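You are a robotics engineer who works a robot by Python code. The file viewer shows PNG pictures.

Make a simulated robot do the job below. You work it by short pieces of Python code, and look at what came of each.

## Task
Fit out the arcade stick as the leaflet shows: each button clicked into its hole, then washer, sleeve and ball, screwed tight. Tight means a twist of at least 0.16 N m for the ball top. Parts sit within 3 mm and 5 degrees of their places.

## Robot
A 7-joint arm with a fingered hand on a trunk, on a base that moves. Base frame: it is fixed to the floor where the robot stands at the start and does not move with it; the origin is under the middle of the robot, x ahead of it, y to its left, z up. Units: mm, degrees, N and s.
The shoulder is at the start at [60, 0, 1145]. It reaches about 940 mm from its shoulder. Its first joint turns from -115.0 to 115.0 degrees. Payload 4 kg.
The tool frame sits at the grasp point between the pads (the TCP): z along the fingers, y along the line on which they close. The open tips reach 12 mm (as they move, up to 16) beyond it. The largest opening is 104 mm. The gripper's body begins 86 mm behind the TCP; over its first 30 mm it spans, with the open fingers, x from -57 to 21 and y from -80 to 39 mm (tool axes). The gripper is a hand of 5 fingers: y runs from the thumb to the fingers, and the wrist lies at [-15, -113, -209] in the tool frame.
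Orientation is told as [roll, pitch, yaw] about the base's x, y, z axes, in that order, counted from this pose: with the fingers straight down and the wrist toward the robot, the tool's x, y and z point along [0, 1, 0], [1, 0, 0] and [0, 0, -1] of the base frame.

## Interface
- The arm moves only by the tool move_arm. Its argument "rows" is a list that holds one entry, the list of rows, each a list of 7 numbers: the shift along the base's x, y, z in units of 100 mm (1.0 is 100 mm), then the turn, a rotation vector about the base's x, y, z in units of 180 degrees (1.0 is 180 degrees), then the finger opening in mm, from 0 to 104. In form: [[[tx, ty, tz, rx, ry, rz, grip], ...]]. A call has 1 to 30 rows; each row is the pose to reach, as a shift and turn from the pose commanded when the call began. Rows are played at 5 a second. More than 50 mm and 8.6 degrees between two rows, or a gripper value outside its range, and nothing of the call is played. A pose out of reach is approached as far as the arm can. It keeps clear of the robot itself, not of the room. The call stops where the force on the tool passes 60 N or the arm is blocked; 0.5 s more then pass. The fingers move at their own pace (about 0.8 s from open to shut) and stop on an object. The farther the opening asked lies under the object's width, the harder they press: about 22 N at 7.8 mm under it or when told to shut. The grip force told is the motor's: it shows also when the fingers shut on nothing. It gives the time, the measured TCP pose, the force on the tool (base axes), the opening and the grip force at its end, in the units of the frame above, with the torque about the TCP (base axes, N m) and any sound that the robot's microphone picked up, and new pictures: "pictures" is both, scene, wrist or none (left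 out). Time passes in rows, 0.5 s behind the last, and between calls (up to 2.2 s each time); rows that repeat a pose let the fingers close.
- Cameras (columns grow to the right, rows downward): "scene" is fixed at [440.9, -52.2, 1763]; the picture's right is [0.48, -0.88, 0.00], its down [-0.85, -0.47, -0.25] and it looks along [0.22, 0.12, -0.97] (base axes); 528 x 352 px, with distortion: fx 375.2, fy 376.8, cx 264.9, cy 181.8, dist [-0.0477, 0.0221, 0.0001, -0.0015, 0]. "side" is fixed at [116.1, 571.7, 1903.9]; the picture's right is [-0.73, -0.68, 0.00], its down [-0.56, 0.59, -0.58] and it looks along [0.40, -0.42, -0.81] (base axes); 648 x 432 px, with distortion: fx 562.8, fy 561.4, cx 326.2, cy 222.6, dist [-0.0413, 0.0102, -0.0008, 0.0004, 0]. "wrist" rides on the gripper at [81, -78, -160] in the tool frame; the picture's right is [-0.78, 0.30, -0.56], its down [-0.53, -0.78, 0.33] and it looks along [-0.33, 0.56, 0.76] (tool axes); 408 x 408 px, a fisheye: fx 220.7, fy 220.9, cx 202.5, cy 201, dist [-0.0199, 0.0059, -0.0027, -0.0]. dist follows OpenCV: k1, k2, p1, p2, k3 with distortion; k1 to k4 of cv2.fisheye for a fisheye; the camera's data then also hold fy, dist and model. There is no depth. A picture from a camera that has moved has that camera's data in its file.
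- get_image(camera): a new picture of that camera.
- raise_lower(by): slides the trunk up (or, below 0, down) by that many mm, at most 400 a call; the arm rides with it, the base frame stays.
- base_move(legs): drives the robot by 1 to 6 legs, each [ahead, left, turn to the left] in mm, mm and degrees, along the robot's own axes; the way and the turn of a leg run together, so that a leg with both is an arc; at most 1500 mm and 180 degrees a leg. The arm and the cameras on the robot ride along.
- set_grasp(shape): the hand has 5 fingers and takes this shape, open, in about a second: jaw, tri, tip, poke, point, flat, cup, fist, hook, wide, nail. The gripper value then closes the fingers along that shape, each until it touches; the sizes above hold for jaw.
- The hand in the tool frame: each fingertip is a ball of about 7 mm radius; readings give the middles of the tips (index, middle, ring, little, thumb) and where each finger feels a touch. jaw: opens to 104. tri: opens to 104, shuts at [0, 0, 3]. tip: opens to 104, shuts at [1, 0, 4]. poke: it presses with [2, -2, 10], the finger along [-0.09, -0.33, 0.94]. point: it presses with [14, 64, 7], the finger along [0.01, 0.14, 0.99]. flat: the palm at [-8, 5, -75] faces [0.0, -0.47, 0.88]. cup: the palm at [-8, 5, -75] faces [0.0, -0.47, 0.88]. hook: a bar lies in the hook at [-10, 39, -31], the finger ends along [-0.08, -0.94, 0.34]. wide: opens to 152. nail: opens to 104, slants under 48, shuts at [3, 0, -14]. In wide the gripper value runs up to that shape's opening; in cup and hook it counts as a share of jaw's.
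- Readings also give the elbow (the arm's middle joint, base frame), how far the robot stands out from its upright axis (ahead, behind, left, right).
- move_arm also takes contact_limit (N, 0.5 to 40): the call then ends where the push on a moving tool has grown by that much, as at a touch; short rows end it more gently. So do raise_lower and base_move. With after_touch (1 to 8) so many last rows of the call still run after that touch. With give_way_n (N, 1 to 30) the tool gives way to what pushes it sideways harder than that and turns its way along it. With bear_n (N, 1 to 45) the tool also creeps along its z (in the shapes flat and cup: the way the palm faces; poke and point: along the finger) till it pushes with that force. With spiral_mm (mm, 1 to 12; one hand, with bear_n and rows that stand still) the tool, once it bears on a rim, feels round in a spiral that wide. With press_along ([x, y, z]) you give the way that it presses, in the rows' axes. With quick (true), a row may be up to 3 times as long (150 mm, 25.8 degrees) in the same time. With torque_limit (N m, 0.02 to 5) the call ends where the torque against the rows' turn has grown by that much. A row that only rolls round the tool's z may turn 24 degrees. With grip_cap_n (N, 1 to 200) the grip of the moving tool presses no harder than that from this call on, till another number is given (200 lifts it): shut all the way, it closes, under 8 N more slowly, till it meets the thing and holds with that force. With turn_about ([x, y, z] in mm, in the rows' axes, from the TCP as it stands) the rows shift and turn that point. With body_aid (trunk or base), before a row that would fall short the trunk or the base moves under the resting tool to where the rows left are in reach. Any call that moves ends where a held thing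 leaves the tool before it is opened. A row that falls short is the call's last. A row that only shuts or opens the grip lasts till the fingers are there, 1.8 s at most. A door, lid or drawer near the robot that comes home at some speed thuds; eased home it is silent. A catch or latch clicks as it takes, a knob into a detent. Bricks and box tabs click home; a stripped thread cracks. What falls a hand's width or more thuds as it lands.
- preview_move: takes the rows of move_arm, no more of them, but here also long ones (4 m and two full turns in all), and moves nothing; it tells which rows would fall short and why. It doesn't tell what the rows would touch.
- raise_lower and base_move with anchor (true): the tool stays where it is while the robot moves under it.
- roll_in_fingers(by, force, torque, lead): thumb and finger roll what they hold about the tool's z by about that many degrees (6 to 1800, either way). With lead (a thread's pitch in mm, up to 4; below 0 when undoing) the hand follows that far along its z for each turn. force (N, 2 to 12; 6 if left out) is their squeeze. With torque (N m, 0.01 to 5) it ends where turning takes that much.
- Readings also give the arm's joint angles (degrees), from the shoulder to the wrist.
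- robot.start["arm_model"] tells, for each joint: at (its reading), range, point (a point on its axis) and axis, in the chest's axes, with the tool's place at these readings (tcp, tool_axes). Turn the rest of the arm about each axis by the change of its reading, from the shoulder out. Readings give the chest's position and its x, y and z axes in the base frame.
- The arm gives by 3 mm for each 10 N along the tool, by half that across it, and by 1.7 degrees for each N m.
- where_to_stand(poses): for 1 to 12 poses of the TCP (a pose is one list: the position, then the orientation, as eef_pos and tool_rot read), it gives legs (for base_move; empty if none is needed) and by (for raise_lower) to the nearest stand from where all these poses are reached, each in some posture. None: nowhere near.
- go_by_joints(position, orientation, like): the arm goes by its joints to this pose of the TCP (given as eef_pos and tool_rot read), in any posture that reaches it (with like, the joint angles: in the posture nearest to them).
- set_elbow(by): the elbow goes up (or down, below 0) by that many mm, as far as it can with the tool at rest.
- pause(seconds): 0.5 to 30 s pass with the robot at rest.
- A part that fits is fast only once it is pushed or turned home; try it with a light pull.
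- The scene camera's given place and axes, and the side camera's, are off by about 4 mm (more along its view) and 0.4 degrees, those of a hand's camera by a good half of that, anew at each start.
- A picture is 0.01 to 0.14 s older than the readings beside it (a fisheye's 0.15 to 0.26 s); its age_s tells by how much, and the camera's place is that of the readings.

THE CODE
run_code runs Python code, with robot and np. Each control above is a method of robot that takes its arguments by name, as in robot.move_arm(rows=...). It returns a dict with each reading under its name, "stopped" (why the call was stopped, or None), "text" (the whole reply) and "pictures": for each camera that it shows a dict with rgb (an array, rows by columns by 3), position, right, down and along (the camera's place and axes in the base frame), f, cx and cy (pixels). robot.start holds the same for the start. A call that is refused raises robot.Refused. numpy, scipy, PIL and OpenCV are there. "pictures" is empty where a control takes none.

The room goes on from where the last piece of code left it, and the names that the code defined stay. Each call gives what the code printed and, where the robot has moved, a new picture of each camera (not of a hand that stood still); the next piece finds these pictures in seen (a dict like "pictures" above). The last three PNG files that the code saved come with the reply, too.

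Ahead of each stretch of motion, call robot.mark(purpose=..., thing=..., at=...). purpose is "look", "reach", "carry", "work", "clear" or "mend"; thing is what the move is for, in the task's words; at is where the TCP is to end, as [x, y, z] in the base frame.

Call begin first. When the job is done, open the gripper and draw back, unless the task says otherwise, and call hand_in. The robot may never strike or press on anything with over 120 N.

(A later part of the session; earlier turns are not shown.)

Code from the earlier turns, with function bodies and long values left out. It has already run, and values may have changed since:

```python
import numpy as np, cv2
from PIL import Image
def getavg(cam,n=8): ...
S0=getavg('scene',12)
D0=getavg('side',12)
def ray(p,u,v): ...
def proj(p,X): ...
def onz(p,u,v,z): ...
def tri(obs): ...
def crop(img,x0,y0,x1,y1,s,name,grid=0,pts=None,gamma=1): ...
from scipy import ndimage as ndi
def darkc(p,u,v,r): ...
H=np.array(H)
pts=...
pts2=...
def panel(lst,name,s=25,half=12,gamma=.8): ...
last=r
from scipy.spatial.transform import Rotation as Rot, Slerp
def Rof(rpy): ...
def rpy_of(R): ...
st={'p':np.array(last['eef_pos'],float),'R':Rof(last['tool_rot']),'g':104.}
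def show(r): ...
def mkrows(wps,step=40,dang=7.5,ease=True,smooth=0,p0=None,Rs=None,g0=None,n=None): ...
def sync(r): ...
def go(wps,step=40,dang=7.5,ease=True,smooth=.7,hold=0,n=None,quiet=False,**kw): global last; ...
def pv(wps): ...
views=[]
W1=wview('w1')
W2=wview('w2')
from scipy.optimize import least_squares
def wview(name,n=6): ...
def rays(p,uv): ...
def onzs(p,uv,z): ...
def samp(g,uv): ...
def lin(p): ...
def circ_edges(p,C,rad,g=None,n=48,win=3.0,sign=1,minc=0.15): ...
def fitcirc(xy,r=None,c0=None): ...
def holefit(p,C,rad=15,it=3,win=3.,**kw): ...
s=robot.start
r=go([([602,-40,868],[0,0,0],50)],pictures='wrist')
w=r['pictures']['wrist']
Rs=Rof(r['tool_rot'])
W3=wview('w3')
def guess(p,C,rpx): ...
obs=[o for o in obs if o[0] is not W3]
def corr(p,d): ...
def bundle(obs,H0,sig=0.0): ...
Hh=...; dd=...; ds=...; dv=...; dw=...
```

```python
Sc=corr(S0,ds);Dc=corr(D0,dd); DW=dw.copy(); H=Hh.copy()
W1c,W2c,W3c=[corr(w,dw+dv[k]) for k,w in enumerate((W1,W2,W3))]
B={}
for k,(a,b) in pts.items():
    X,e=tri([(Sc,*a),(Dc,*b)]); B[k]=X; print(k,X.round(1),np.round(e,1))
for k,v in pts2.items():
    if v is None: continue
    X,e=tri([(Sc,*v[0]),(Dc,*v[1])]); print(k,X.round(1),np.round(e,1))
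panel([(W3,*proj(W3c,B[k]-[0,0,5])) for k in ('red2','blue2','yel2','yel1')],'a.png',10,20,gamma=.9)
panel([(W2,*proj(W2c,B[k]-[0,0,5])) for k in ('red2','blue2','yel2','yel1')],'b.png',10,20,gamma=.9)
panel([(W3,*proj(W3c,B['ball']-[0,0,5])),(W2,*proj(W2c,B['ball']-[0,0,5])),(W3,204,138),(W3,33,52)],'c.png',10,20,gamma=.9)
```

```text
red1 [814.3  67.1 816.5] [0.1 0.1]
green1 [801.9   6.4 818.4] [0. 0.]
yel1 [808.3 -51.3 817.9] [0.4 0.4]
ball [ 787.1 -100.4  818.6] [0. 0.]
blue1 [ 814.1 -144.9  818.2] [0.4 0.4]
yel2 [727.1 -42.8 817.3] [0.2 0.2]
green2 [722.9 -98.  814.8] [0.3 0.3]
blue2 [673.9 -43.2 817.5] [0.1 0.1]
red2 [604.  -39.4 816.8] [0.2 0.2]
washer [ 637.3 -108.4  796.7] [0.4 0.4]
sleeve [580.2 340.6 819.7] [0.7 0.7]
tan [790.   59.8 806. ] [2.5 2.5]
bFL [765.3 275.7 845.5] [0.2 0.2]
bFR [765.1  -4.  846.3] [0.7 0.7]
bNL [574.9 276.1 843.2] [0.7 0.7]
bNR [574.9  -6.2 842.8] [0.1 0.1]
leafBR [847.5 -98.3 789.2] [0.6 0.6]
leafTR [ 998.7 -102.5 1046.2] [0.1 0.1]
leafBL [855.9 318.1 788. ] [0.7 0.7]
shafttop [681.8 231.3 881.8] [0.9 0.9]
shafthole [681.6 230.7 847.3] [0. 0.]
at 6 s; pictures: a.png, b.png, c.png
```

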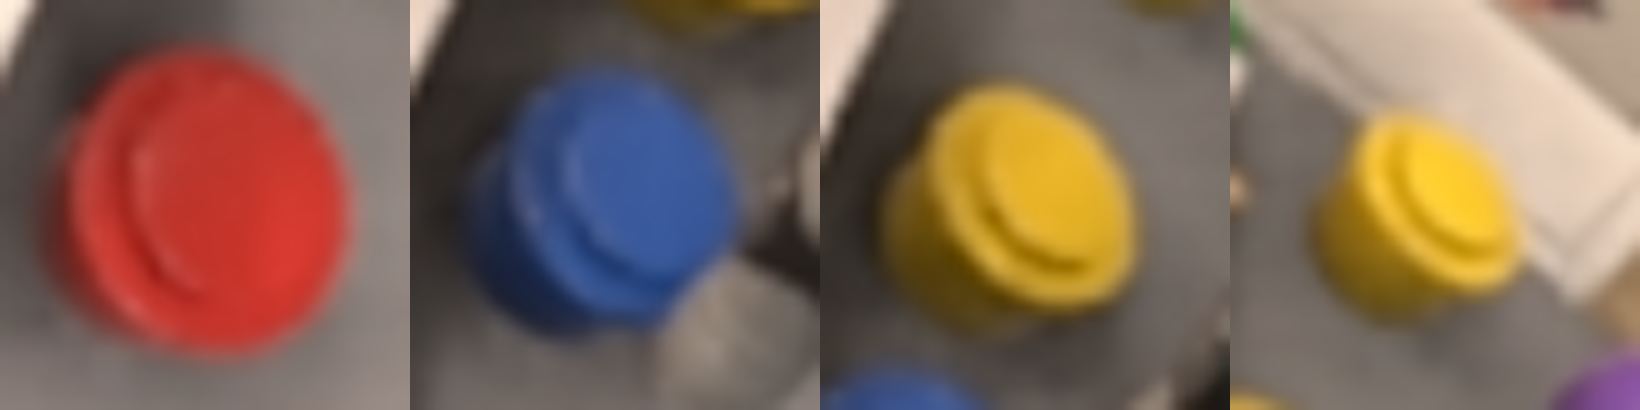

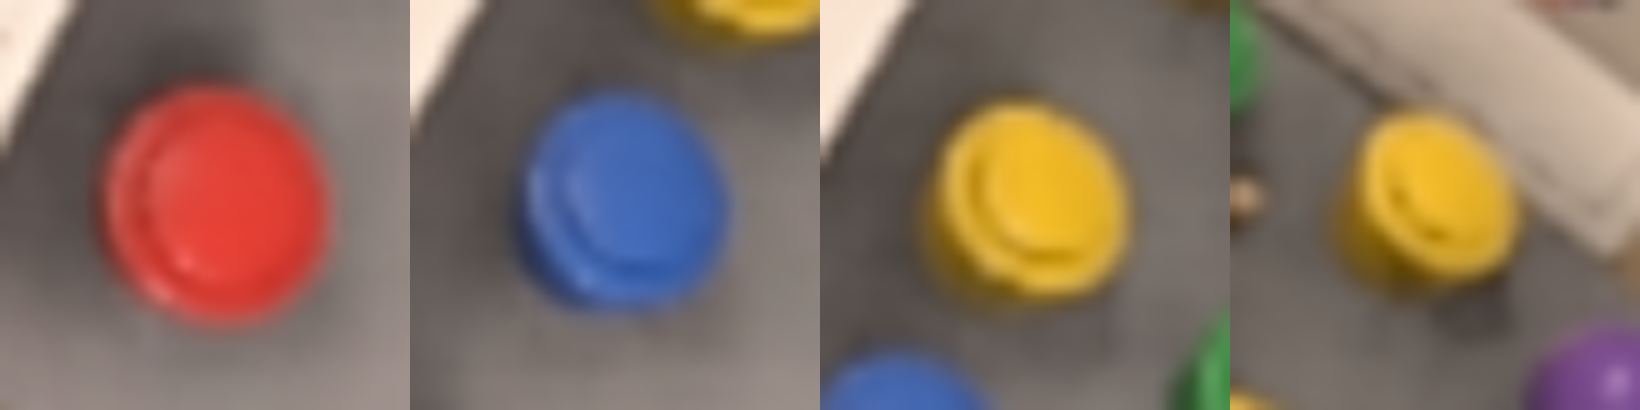

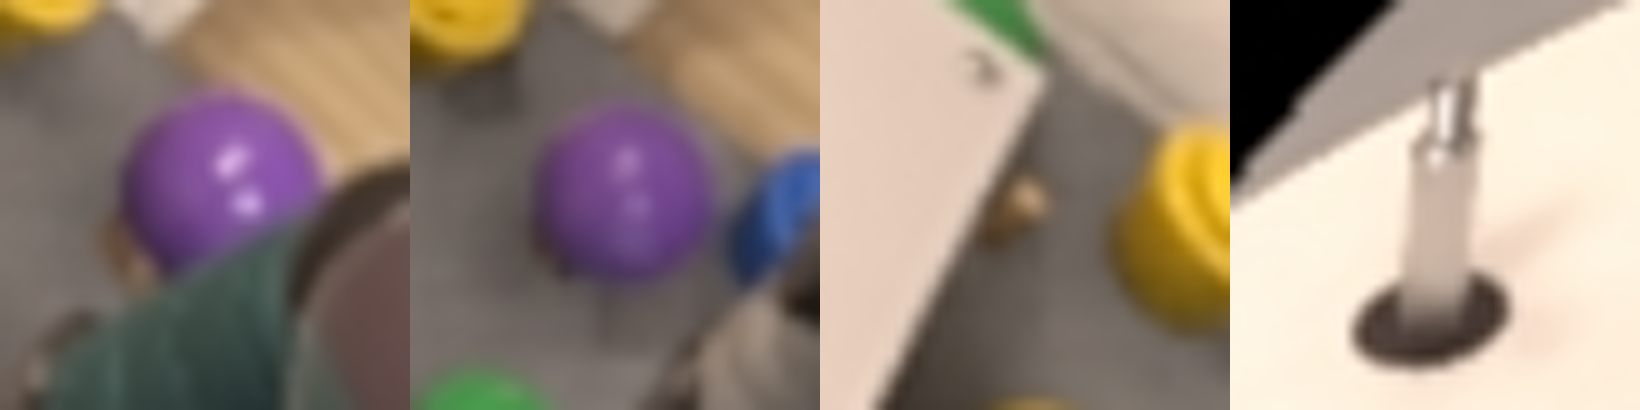

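```python
def patch(p,C,half,ss=4):
    u,v=proj(p,C); u=int(round(u));v=int(round(v))
    Hh_,Ww=p['rgb'].shape[:2]
    x0,x1,y0,y1=max(u-half,0),min(u+half+1,Ww),max(v-half,0),min(v+half+1,Hh_)
    o=(np.arange(ss)+.5)/ss-.5
    xs=(np.arange(x0,x1)[:,None]+o).ravel(); ys=(np.arange(y0,y1)[:,None]+o).ravel()
    X,Y=np.meshgrid(xs,ys); d=rays(p,np.c_[X.ravel(),Y.ravel()])
    img=(p['rgbf'] if 'rgbf' in p else p['rgb'].astype(float))[y0:y1,x0:x1]
    return dict(d=d,o=p['position'],img=img,shape=img.shape[:2],ss=ss,x0=x0,y0=y0,p=p)
def cast(pt,C,cyls,ax=(0,0)):
    """cyls: (r,z0,z1[,rin]) in the part's frame; returns labels 2k+1 side, 2k+2 top"""
    Rm=Rot.from_rotvec(np.radians([ax[0],ax[1],0])).as_matrix()
    o=Rm.T@(pt['o']-C); d=pt['d']@Rm
    best=np.full(len(d),1e9); lab=np.zeros(len(d),int)
    a=d[:,0]**2+d[:,1]**2; b=o[0]*d[:,0]+o[1]*d[:,1]
    for k,c in enumerate(cyls):
        r,z0,z1=c[:3]
        disc=b*b-a*(o[0]**2+o[1]**2-r*r); t=(-b-np.sqrt(np.maximum(disc,0)))/a; z=o[2]+t*d[:,2]
        m=(disc>0)&(z>z0)&(z<z1)&(t<best); best[m]=t[m]; lab[m]=2*k+1
        t=(z1-o[2])/d[:,2]; rr=(o[0]+t*d[:,0])**2+(o[1]+t*d[:,1])**2
        m=(rr<r*r)&(t<best+1e-6); best[m]=t[m]; lab[m]=2*k+2
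    return lab
def masks(pt,lab,n,blur):
    h,w=pt['shape'];ss=pt['ss']; L=lab.reshape(h*ss,w*ss)
    return np.stack([ndi.gaussian_filter((L==k).reshape(h,ss,w,ss).mean((1,3)),blur,mode='nearest') for k in range(n)],-1)
def fitres(pt,lab,n,blur=.7,W=None,ret=False):
    M=masks(pt,lab,n,blur); h,w=pt['shape']; yy,xx=np.mgrid[:h,:w]; xx=(xx-w/2)/w*2; yy=(yy-h/2)/h*2
    A=np.concatenate([M,M*xx[...,None],M*yy[...,None]],-1).reshape(h*w,-1)
    I=(pt['img']/255.).reshape(-1,3)**2.2
    W=np.ones(h*w) if W is None else W.ravel()
    Aw=A*W[:,None]; reg=np.r_[np.full(n,1e-4),np.full(2*n,3e-2)]
    c=np.linalg.solve(Aw.T@Aw+np.diag(reg),Aw.T@(I*W[:,None]))
    F=np.clip(A@c,1e-4,None)**(1/2.2); e=(F-I**(1/2.2))*W[:,None]
    return (e,F.reshape(h,w,3)) if ret else e.ravel()
def bcyl(s): # origin: underside of the flange
    rb,hb,rf,tf,rp,hp=s; return [(rb,-hb,0),(rf,0,tf),(rp,tf,tf+hp)]
def nearW(pt,lab,rad=3):
    h,w=pt['shape'];ss=pt['ss']; m=(lab.reshape(h,ss,w,ss)>0).any((1,3))
    return (ndi.distance_transform_edt(~m)<=rad).astype(float)
def gn(fun,x0,steps,it=12,prior=None):
    x=np.array(x0,float); steps=np.array(steps,float)
    for k in range(it):
        r0=fun(x); w=1/np.sqrt(1+(r0/.05)**2)
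        J=np.stack([(fun(x+steps*np.eye(len(x))[i])-fun(x-steps*np.eye(len(x))[i]))/2 for i in range(len(x))],1)
        Jw=J*w[:,None]; dx=-np.linalg.solve(Jw.T@Jw+1e-4*np.eye(len(x)),Jw.T@(r0*w)); dx=np.clip(dx,-5,5)
        x=x+dx*steps
        if abs(dx).max()<.05: break
    return x,np.sqrt(np.mean(fun(x)**2))
shape0=[14.7,18,16.7,2.5,12.3,3.5]
items=[('red2',W3c,22),('red2',W2c,18),('red2',Sc,11),('yel2',W3c,20),('yel2',W2c,16),('yel2',Sc,11),('blue2',W2c,16),('blue2',Sc,11),('green2',Dc,14),('green2',Sc,11),('yel1',W3c,16),('yel1',Sc,11),('yel1',Dc,14)]
names=['red2','yel2','blue2','green2','yel1']
PT=[patch(p,B[k]-[0,0,4],h) for k,p,h in items]
x=np.r_[np.concatenate([B[k][:2] for k in names]),813.5,shape0]
for rep in range(2):
    def Cof(x,k): i=names.index(k); return np.array([x[2*i],x[2*i+1],x[10]])
    Ws=[nearW(pt,cast(pt,Cof(x,it[0]),bcyl(x[11:])),2) for pt,it in zip(PT,items)]
    f=lambda x:np.concatenate([fitres(pt,cast(pt,Cof(x,it[0]),bcyl(x[11:])),7,W=W) for pt,it,W in zip(PT,items,Ws)])
    x,e=gn(f,x,[.3]*17,5); print(x.round(2),e)
BS=x[11:].copy(); ZB=x[10]
def showfit(lst,name,s=8):
    cols=[]
    for pt,F in lst:
        a=np.vstack([pt['img'],np.clip(F*255,0,255)]).astype(np.uint8); a=cv2.resize(a,None,fx=s,fy=s,interpolation=cv2.INTER_CUBIC); cols.append(a)
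    hm=max(c.shape[0] for c in cols)
    Image.fromarray(np.hstack([np.pad(c,((0,hm-c.shape[0]),(0,4),(0,0))) for c in cols])).save(name)
showfit([(PT[i],fitres(PT[i],cast(PT[i],Cof(x,items[i][0]),bcyl(BS)),7,W=Ws[i],ret=True)[1]) for i in (0,3,8,10)],'a.png')
```

```text
[603.95 -39.77 727.81 -43.02 674.17 -43.69 722.39 -97.95 808.18 -51.63
 812.45  15.31  14.24  16.6    2.89  12.07   3.93] 0.023011051358301074
[604.2  -40.05 728.41 -43.24 674.6  -43.76 722.59 -98.13 808.86 -51.91
 810.53  15.65  11.05  16.55   3.94  12.11   4.19] 0.02210348826016389
at 6 s; pictures: a.png
```

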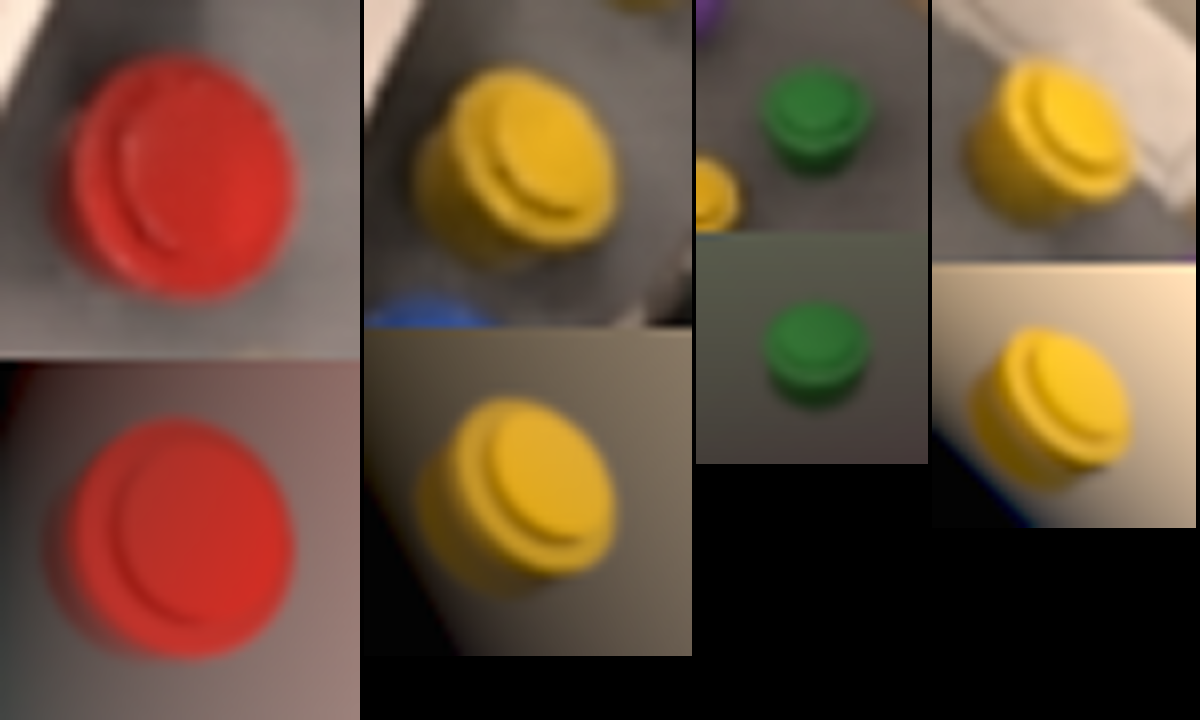

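```python
BS=np.array([14.7,17,16.55,3,12.1,4]); ZB=812.
st['p']=st['p']+np.array([-1.2,-.3,0])
r=go([([604,-40,835],None,48),([604,-40,816],None,46)],step=20,smooth=.5)
W4=wview('w4')
crop(W4['rgb'],130,170,290,320,7,'a.png',10,gamma=.9,pts=proj(corr(W4,DW),W4['tcp']+W4['tips']@W4['R'].T))
def wfix(w,holes=range(8),verbose=True):
    """camera pose of a wrist view, tied to the visible empty holes"""
    c=corr(w,DW); ob=[]
    for i in holes:
        f=holefit(c,H[i],rad=14.6)
        if f is not None and f[3]>30 and f[2]<.5: ob.append((i,f[4]))
    if not ob: return c
    fun=lambda d:np.r_[np.concatenate([(proj(corr(w,DW+d),H[i])-uv)/.1 for i,uv in ob]),d/np.array([.5,.5,.5,.1,.1,.1])]
    f=least_squares(fun,np.zeros(6))
    if verbose: print('wfix',len(ob),f.x.round(2),np.abs(f.fun[:-6]).max().round(1))
    return corr(w,DW+f.x)
def fitbtn(c,C,free=(0,1,2),half=28,W0=None,name=None,ax=(0,0),rad=2):
    pt=patch(c,np.array(C)-[0,0,4],half); x=np.r_[C,ax].astype(float); free=list(free)
    for rep in range(2):
        W=nearW(pt,cast(pt,x[:3],bcyl(BS),x[3:]),rad+2-2*rep)
        if W0 is not None: W=W*W0(pt)
        def f(y):
            z=x.copy(); z[free]=y; return fitres(pt,cast(pt,z[:3],bcyl(BS),z[3:]),7,W=W)
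        y,e=gn(f,x[free],np.array([.3,.3,.3,1,1])[free],6); x[free]=y
    if name: showfit([(pt,fitres(pt,cast(pt,x[:3],bcyl(BS),x[3:]),7,W=W,ret=True)[1]*W[...,None])],name,10)
    return x,e
```

```text
stop: None | pos [603.7, -40.0, 816.8] rot [0.0, -0.3, -0.1] F [-1.0, 0.5, 0.2] M [0.02, 0.0, -0.01] open 46.1 gf 0.1 t 7.7
   > joints allow a turn about the tool's z of: [20.0, -220.0]
   tips [0.0, 30.2, 3.6] [0.2, -30.8, 3.7] q [-1.0, 53.7, -26.3, 128.2, 143.0, 45.8, -150.6]
   cmd [604. -40. 816.] [0. 0. 0.] rows 4
at 8 s; pictures: scene, wrist, side, a.png
```

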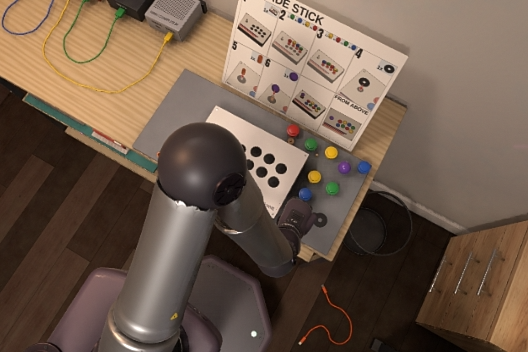

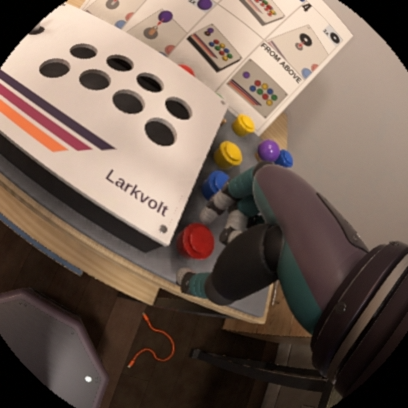

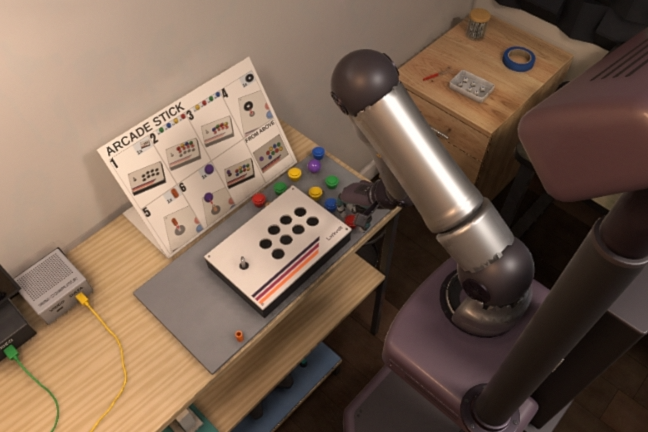

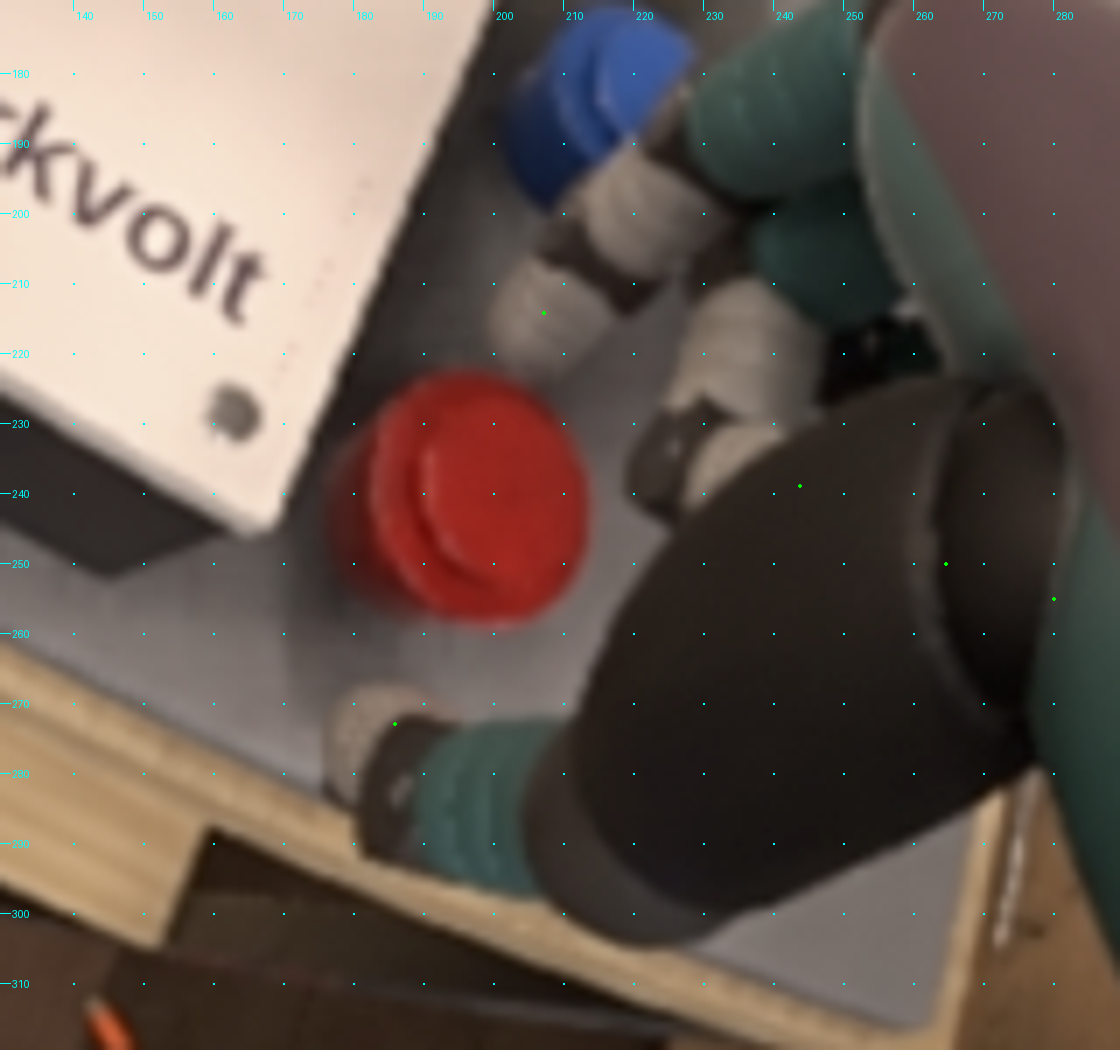

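```python
c4=wfix(W4); x4,e=fitbtn(c4,[604,-40,812],name='b.png'); print(x4.round(2),e, W4['R'].T@(x4[:3]-W4['tcp']))
x4b,e=fitbtn(c4,[604,-40,812],free=(0,1)); print(x4b.round(2),e)
r=go([(None,None,20)],grip_cap_n=15)
W5=wview('w5'); c5=wfix(W5); x5,e=fitbtn(c5,[604,-40,812],free=(0,1),name='c.png'); print(x5.round(2),e)
crop(W5['rgb'],130,170,290,320,7,'a.png',10,gamma=.9,pts=proj(corr(W5,DW),W5['tcp']+W5['tips']@W5['R'].T))
```

```text
wfix 8 [-0.05  0.38 -0.86  0.08 -0.12  0.15] 1.4
[603.88 -39.27 812.43   0.     0.  ] 0.01645294404983128 [0.73308818 0.15665772 4.37563869]
[604.05 -39.49 812.     0.     0.  ] 0.0159953678735594
stop: None | pos [603.9, -38.9, 818.3] rot [0.0, -0.3, -0.1] F [-0.8, 0.5, 6.0] M [0.0, 0.08, -0.01] open 27.3 gf 14.2 t 8.9
   > mean force: [-0.16, 0.5, 1.69]
   > touch: [[0.1, 15.1, 3.8], -, -, -, [-0.1, -17.9, 7.0]]
   > joints allow a turn about the tool's z of: [20.0, -220.0]
   tips [-0.4, 18.3, 2.9] [0.8, -21.2, 2.6] q [-0.9, 53.3, -26.4, 128.3, 142.6, 45.5, -150.4]
   cmd [604. -40. 816.] [0. 0. 0.] rows 1
wfix 8 [-1.33  0.51  0.18 -0.01 -0.15  0.03] 1.4
[602.34 -41.36 812.     0.     0.  ] 0.04218063658379134
at 9 s; pictures: scene, wrist, side, b.png, c.png, a.png
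```

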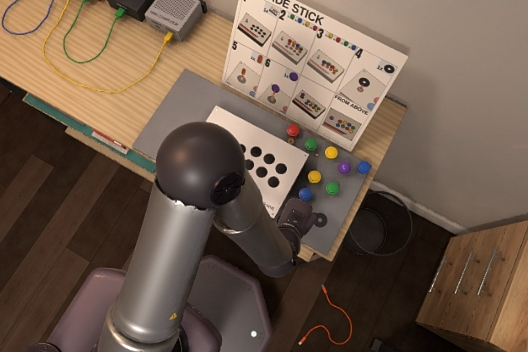

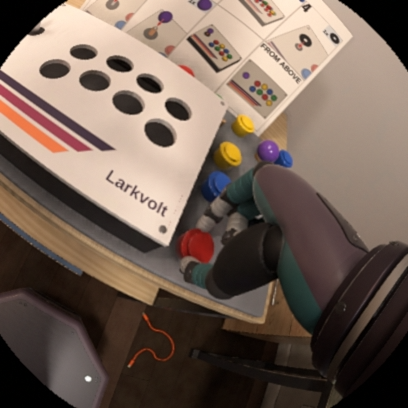

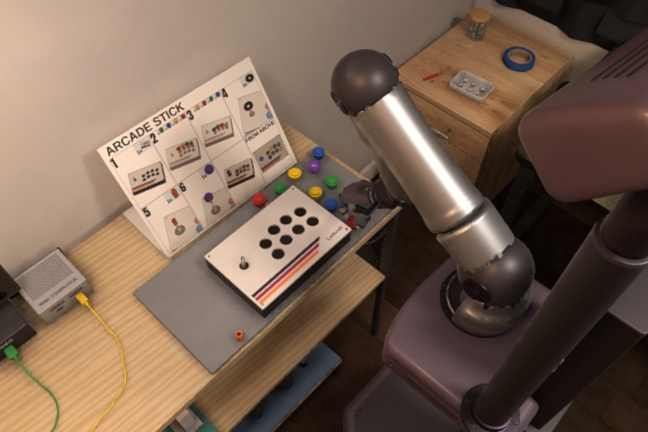

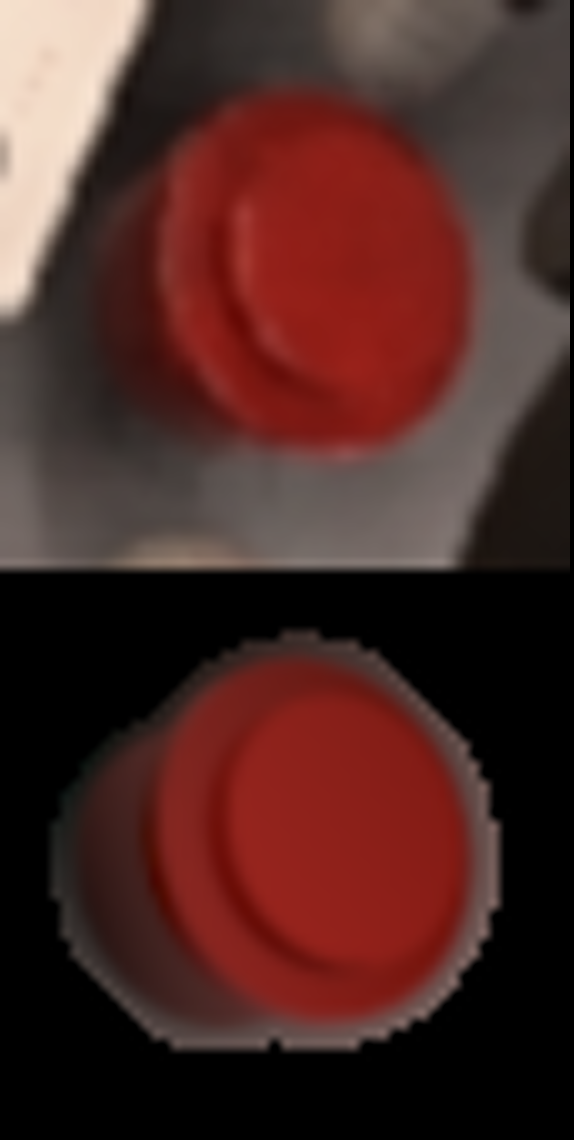

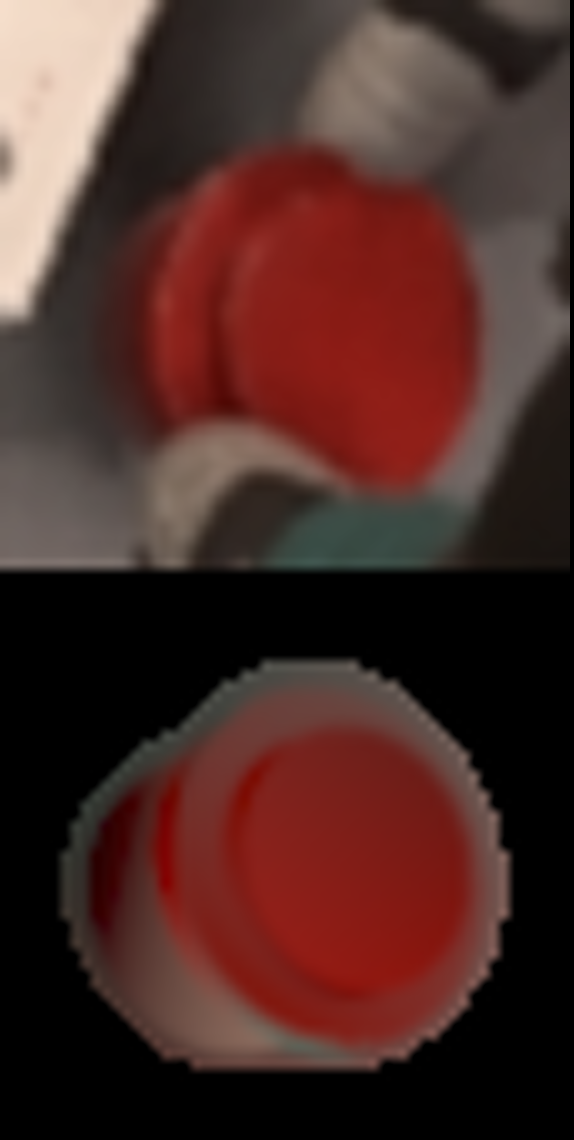

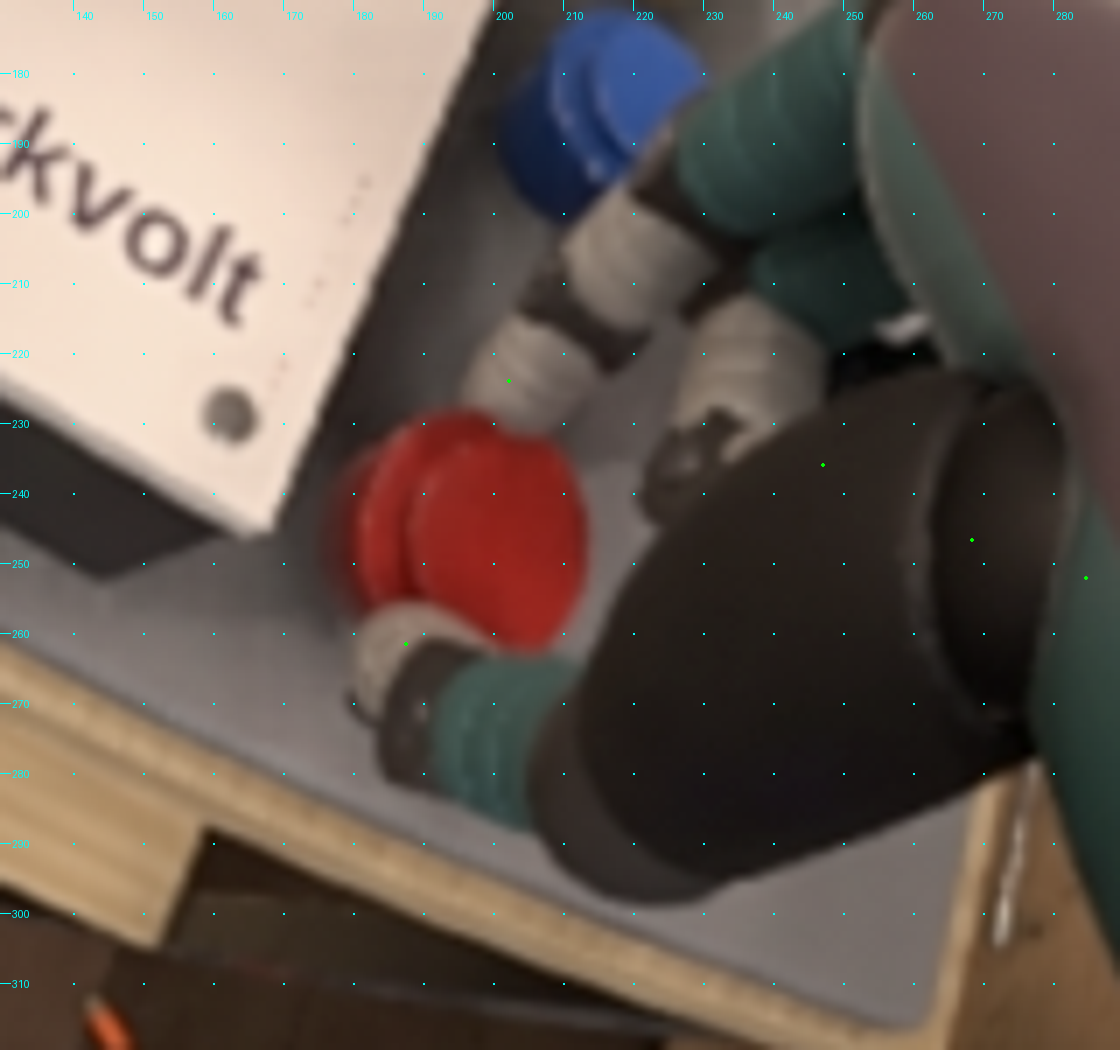

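```python
def polymask(pt,polys):
    h,w=pt['shape']; m=np.ones((h,w),np.uint8)
    for P in polys: cv2.fillPoly(m,[np.round(np.array(P)-[pt['x0'],pt['y0']]).astype(np.int32)],0)
    return m.astype(float)
polys=[[(194,226),(199,231),(203,233),(209,232),(216,222),(205,208)],[(178,262),(183,256),(189,254),(195,256),(203,262),(215,262),(215,290),(178,290)]]
x5,e=fitbtn(c5,[599,-40,812],free=(0,1,2,3,4),name='c.png',W0=lambda pt:polymask(pt,polys)); print(x5.round(2),e)
x4,e=fitbtn(c4,[604,-40,812],free=(0,1,2,3,4)); print(x4.round(2),e)
panel([(W4,196,243),(W5,196,243)],'a.png',11,34,gamma=.7)
print(last['fingertips'])
Dn=getavg('side',6)
panel([(D0,351,220),(Dn,351,220)],'b.png',16,20,gamma=.7)
```

```text
[598.1  -40.71 813.92   0.99  -8.87] 0.012868699329847513
[ 6.0451e+02 -4.0030e+01  8.1109e+02  4.7000e-01 -1.5200e+00] 0.01603517398801603
[[-0.4, 18.3, 2.9], [-8.7, -4.4, -54.4], [-24.5, -6.8, -61.5], [-36.8, -6.8, -67.4], [0.8, -21.2, 2.6]]
at 9 s; pictures: c.png, a.png, b.png
```

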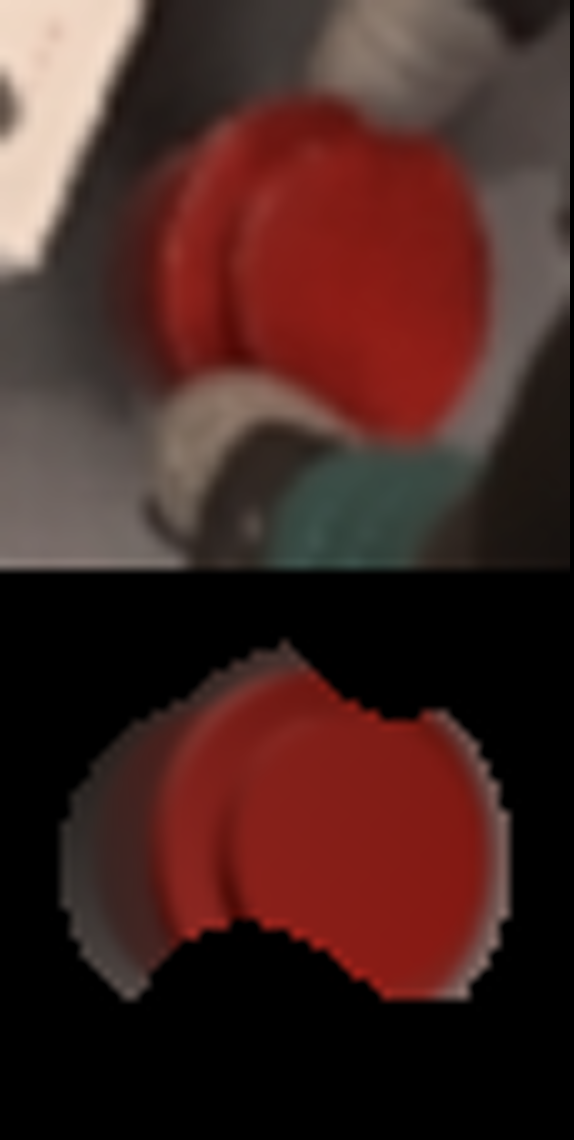

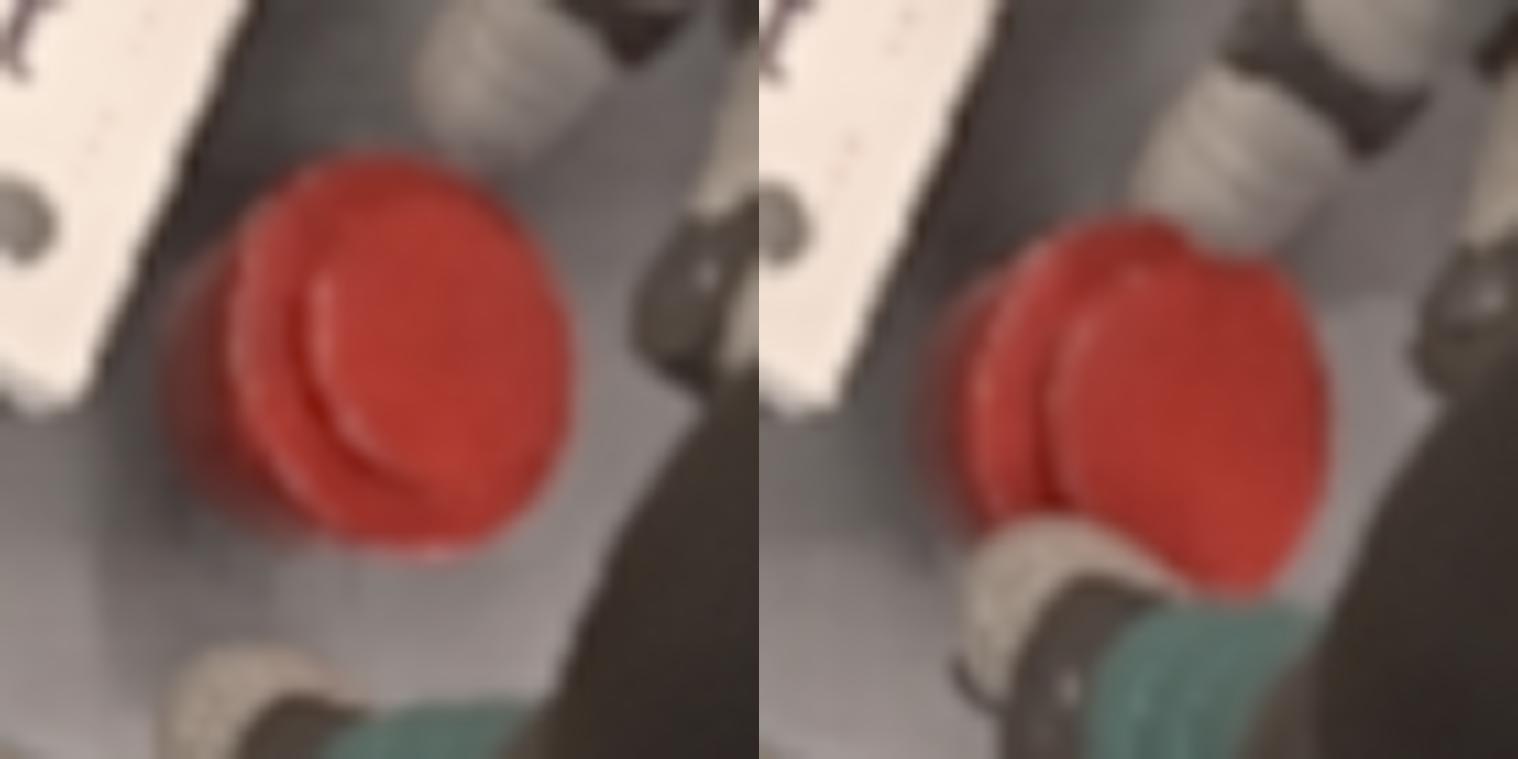

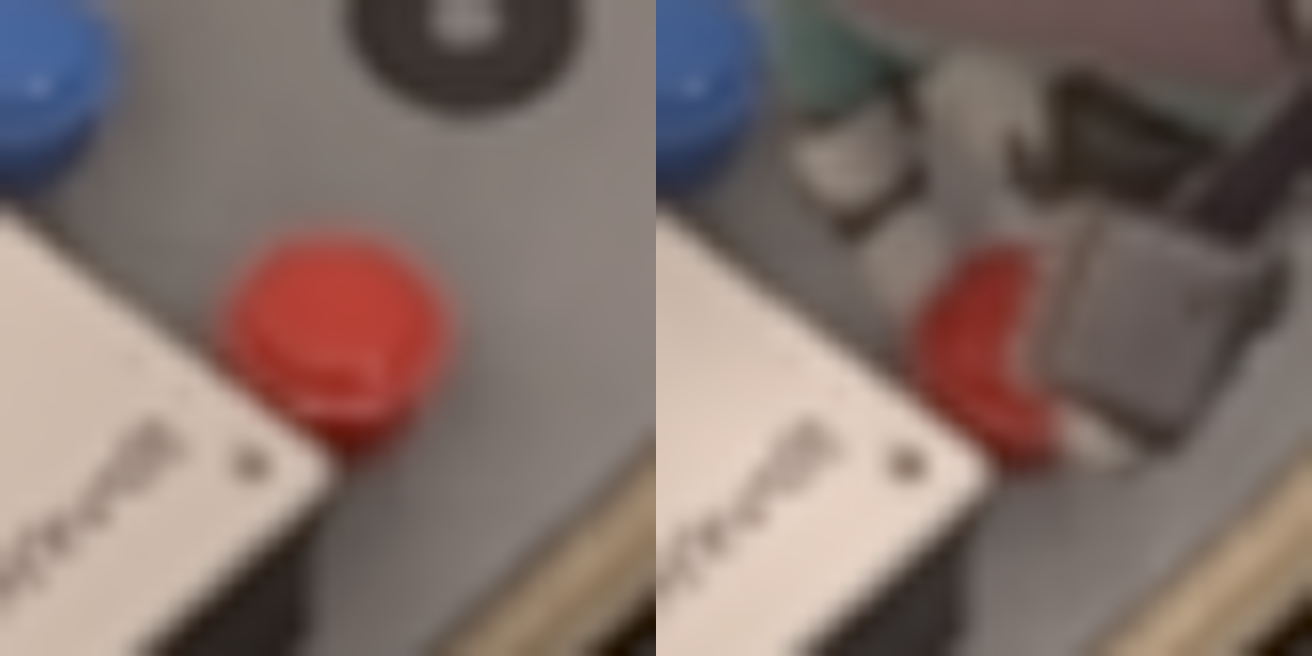

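```python
robot.mark(purpose='mend',thing='red button',at=[602,-40,812])
r=go([(None,None,44)])
W6=wview('w6'); c6=wfix(W6); x6,e=fitbtn(c6,[602,-40,812],free=(0,1)); print(x6.round(2),e)
crop(W6['rgb'],130,170,290,320,7,'a.png',10,gamma=.9,pts=proj(corr(W6,DW),W6['tcp']+W6['tips']@W6['R'].T))
```

```text
stop: None | pos [604.2, -40.4, 819.5] rot [0.0, -0.3, -0.1] F [0.4, 0.5, -1.1] M [0.0, -0.01, -0.03] open 44.6 gf 0.2 t 11.2
   > mean force: [-0.17, 0.01, 0.92]
   > joints allow a turn about the tool's z of: [20.0, -220.0]
   tips [-0.9, 28.9, 3.9] [-0.6, -29.4, 2.3] q [-1.0, 53.1, -26.5, 128.4, 142.5, 45.5, -150.3]
   cmd [604. -40. 816.] [0. 0. 0.] rows 1
wfix 8 [-0.63  0.74  0.28 -0.08 -0.21  0.03] 2.4
[601.83 -40.49 812.     0.     0.  ] 0.01595024932253648
at 11 s; pictures: scene, wrist, side, a.png
```

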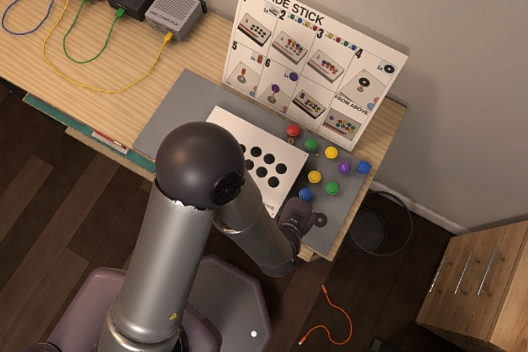

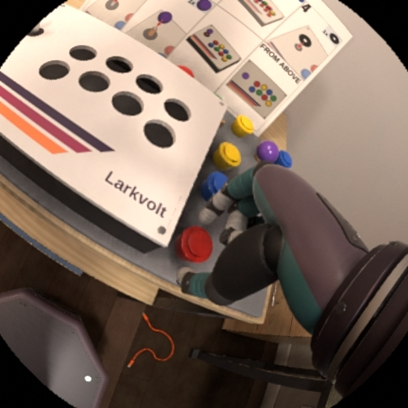

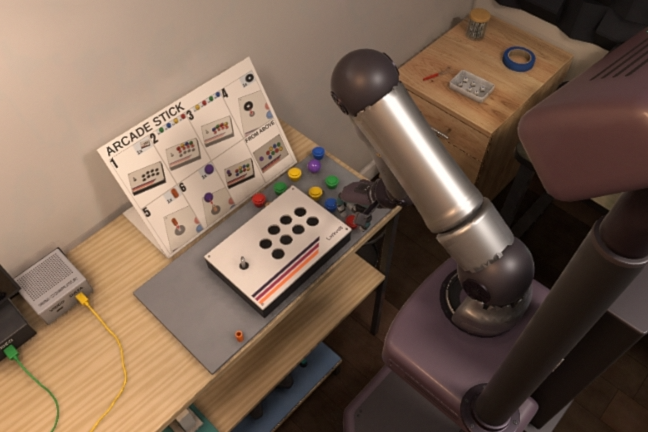

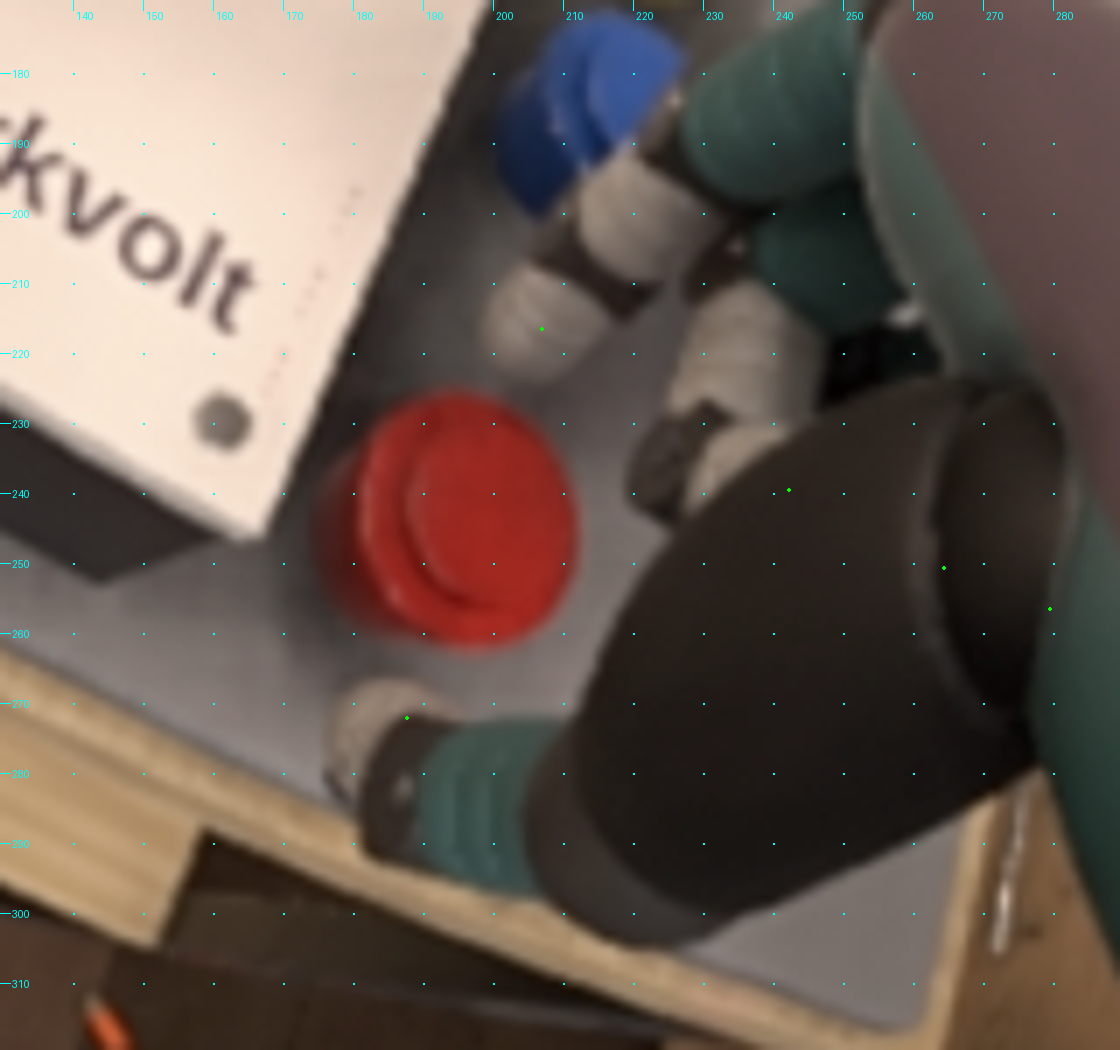

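```python
def axes(c): return np.stack([c['right'],c['down'],c['along']],1)
def mount():
    ts=[];Rs=[]
    for w in views:
        c=corr(w,DW); ts.append(w['R'].T@(c['position']-w['tcp'])); Rs.append(w['R'].T@axes(c))
    return np.mean(ts,0),Rot.from_matrix(np.array(Rs)).mean().as_matrix(),np.std(ts,0)
TM,RM,sd_=mount(); print(TM,sd_)
def vtcp(c):
    R=axes(c)@RM.T; return c['position']-R@TM,R
for w,c in ((W3,W3c),(W4,c4),(W5,c5),(W6,c6)):
    p,R=vtcp(c); print(w['tcp'],p.round(1),rpy_of(R).round(2),w['rpy'], vtcp(corr(w,DW))[0].round(1))
p,R=vtcp(c6); st['p']=(p+W6['tcp'])/2; st['R']=Rof([0,-.3,-.1])
r=go([([602.5,-41,812],None,44)])
r=go([(None,None,20)],grip_cap_n=12)
W7=wview('w7'); c7=wfix(W7)
crop(W7['rgb'],130,170,290,320,7,'a.png',10,gamma=.9,pts=proj(corr(W7,DW),W7['tcp']+W7['tips']@W7['R'].T))
```

```text
[  80.52068086  -77.67517584 -159.31391182] [0.8988134  0.3796669  0.72157579]
[600.2 -40.1 867.9] [600.6 -39.7 867. ] [ 0.1  -0.42 -0.1 ] [0.0, -0.4, -0.1] [600.4 -39.9 866.9]
[603.7 -40.  816.8] [602.9 -39.5 816.5] [ 0.21 -0.33 -0.13] [0.0, -0.3, -0.1] [603.6 -40.1 816.2]
[603.9 -38.9 818.3] [602.6 -39.4 818. ] [ 0.18 -0.21 -0.08] [0.0, -0.3, -0.1] [603.5 -40.5 819.3]
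[604.2 -40.4 819.5] [603.  -39.6 819.2] [ 0.09 -0.21 -0.1 ] [0.0, -0.3, -0.1] [604.1 -40.  820.5]
stop: None | pos [603.0, -41.7, 809.2] rot [0.0, -0.3, -0.1] F [-0.4, 0.1, 0.1] M [0.01, -0.01, -0.01] open 44.6 gf 0.0 t 11.8
   > joints allow a turn about the tool's z of: [20.0, -220.0]
   tips [-0.9, 28.9, 3.9] [-0.6, -29.4, 2.3] q [-0.7, 55.5, -26.3, 127.6, 143.6, 47.0, -150.9]
   cmd [602.5 -41.  812. ] [ 0.  -0.3 -0.1] rows 1
stop: None | pos [603.1, -41.8, 809.4] rot [0.0, -0.3, -0.1] F [0.0, -0.3, 0.4] M [0.02, 0.0, 0.0] open 26.4 gf 12.1 t 13.0
   > mean force: [-0.14, 0.24, -0.06]
   > touch: [[-0.1, 14.8, 3.7], -, -, -, [-0.3, -15.2, 1.0]]
   > joints allow a turn about the tool's z of: [20.0, -220.0]
   tips [-0.4, 19.0, 4.2] [-0.1, -20.3, 2.0] q [-0.7, 55.5, -26.3, 127.6, 143.7, 47.0, -151.0]
   cmd [602.5 -41.  812. ] [ 0.  -0.3 -0.1] rows 1
wfix 8 [-1.94  0.23 -0.51  0.06 -0.22  0.06] 1.4
at 13 s; pictures: scene, wrist, side, a.png
```

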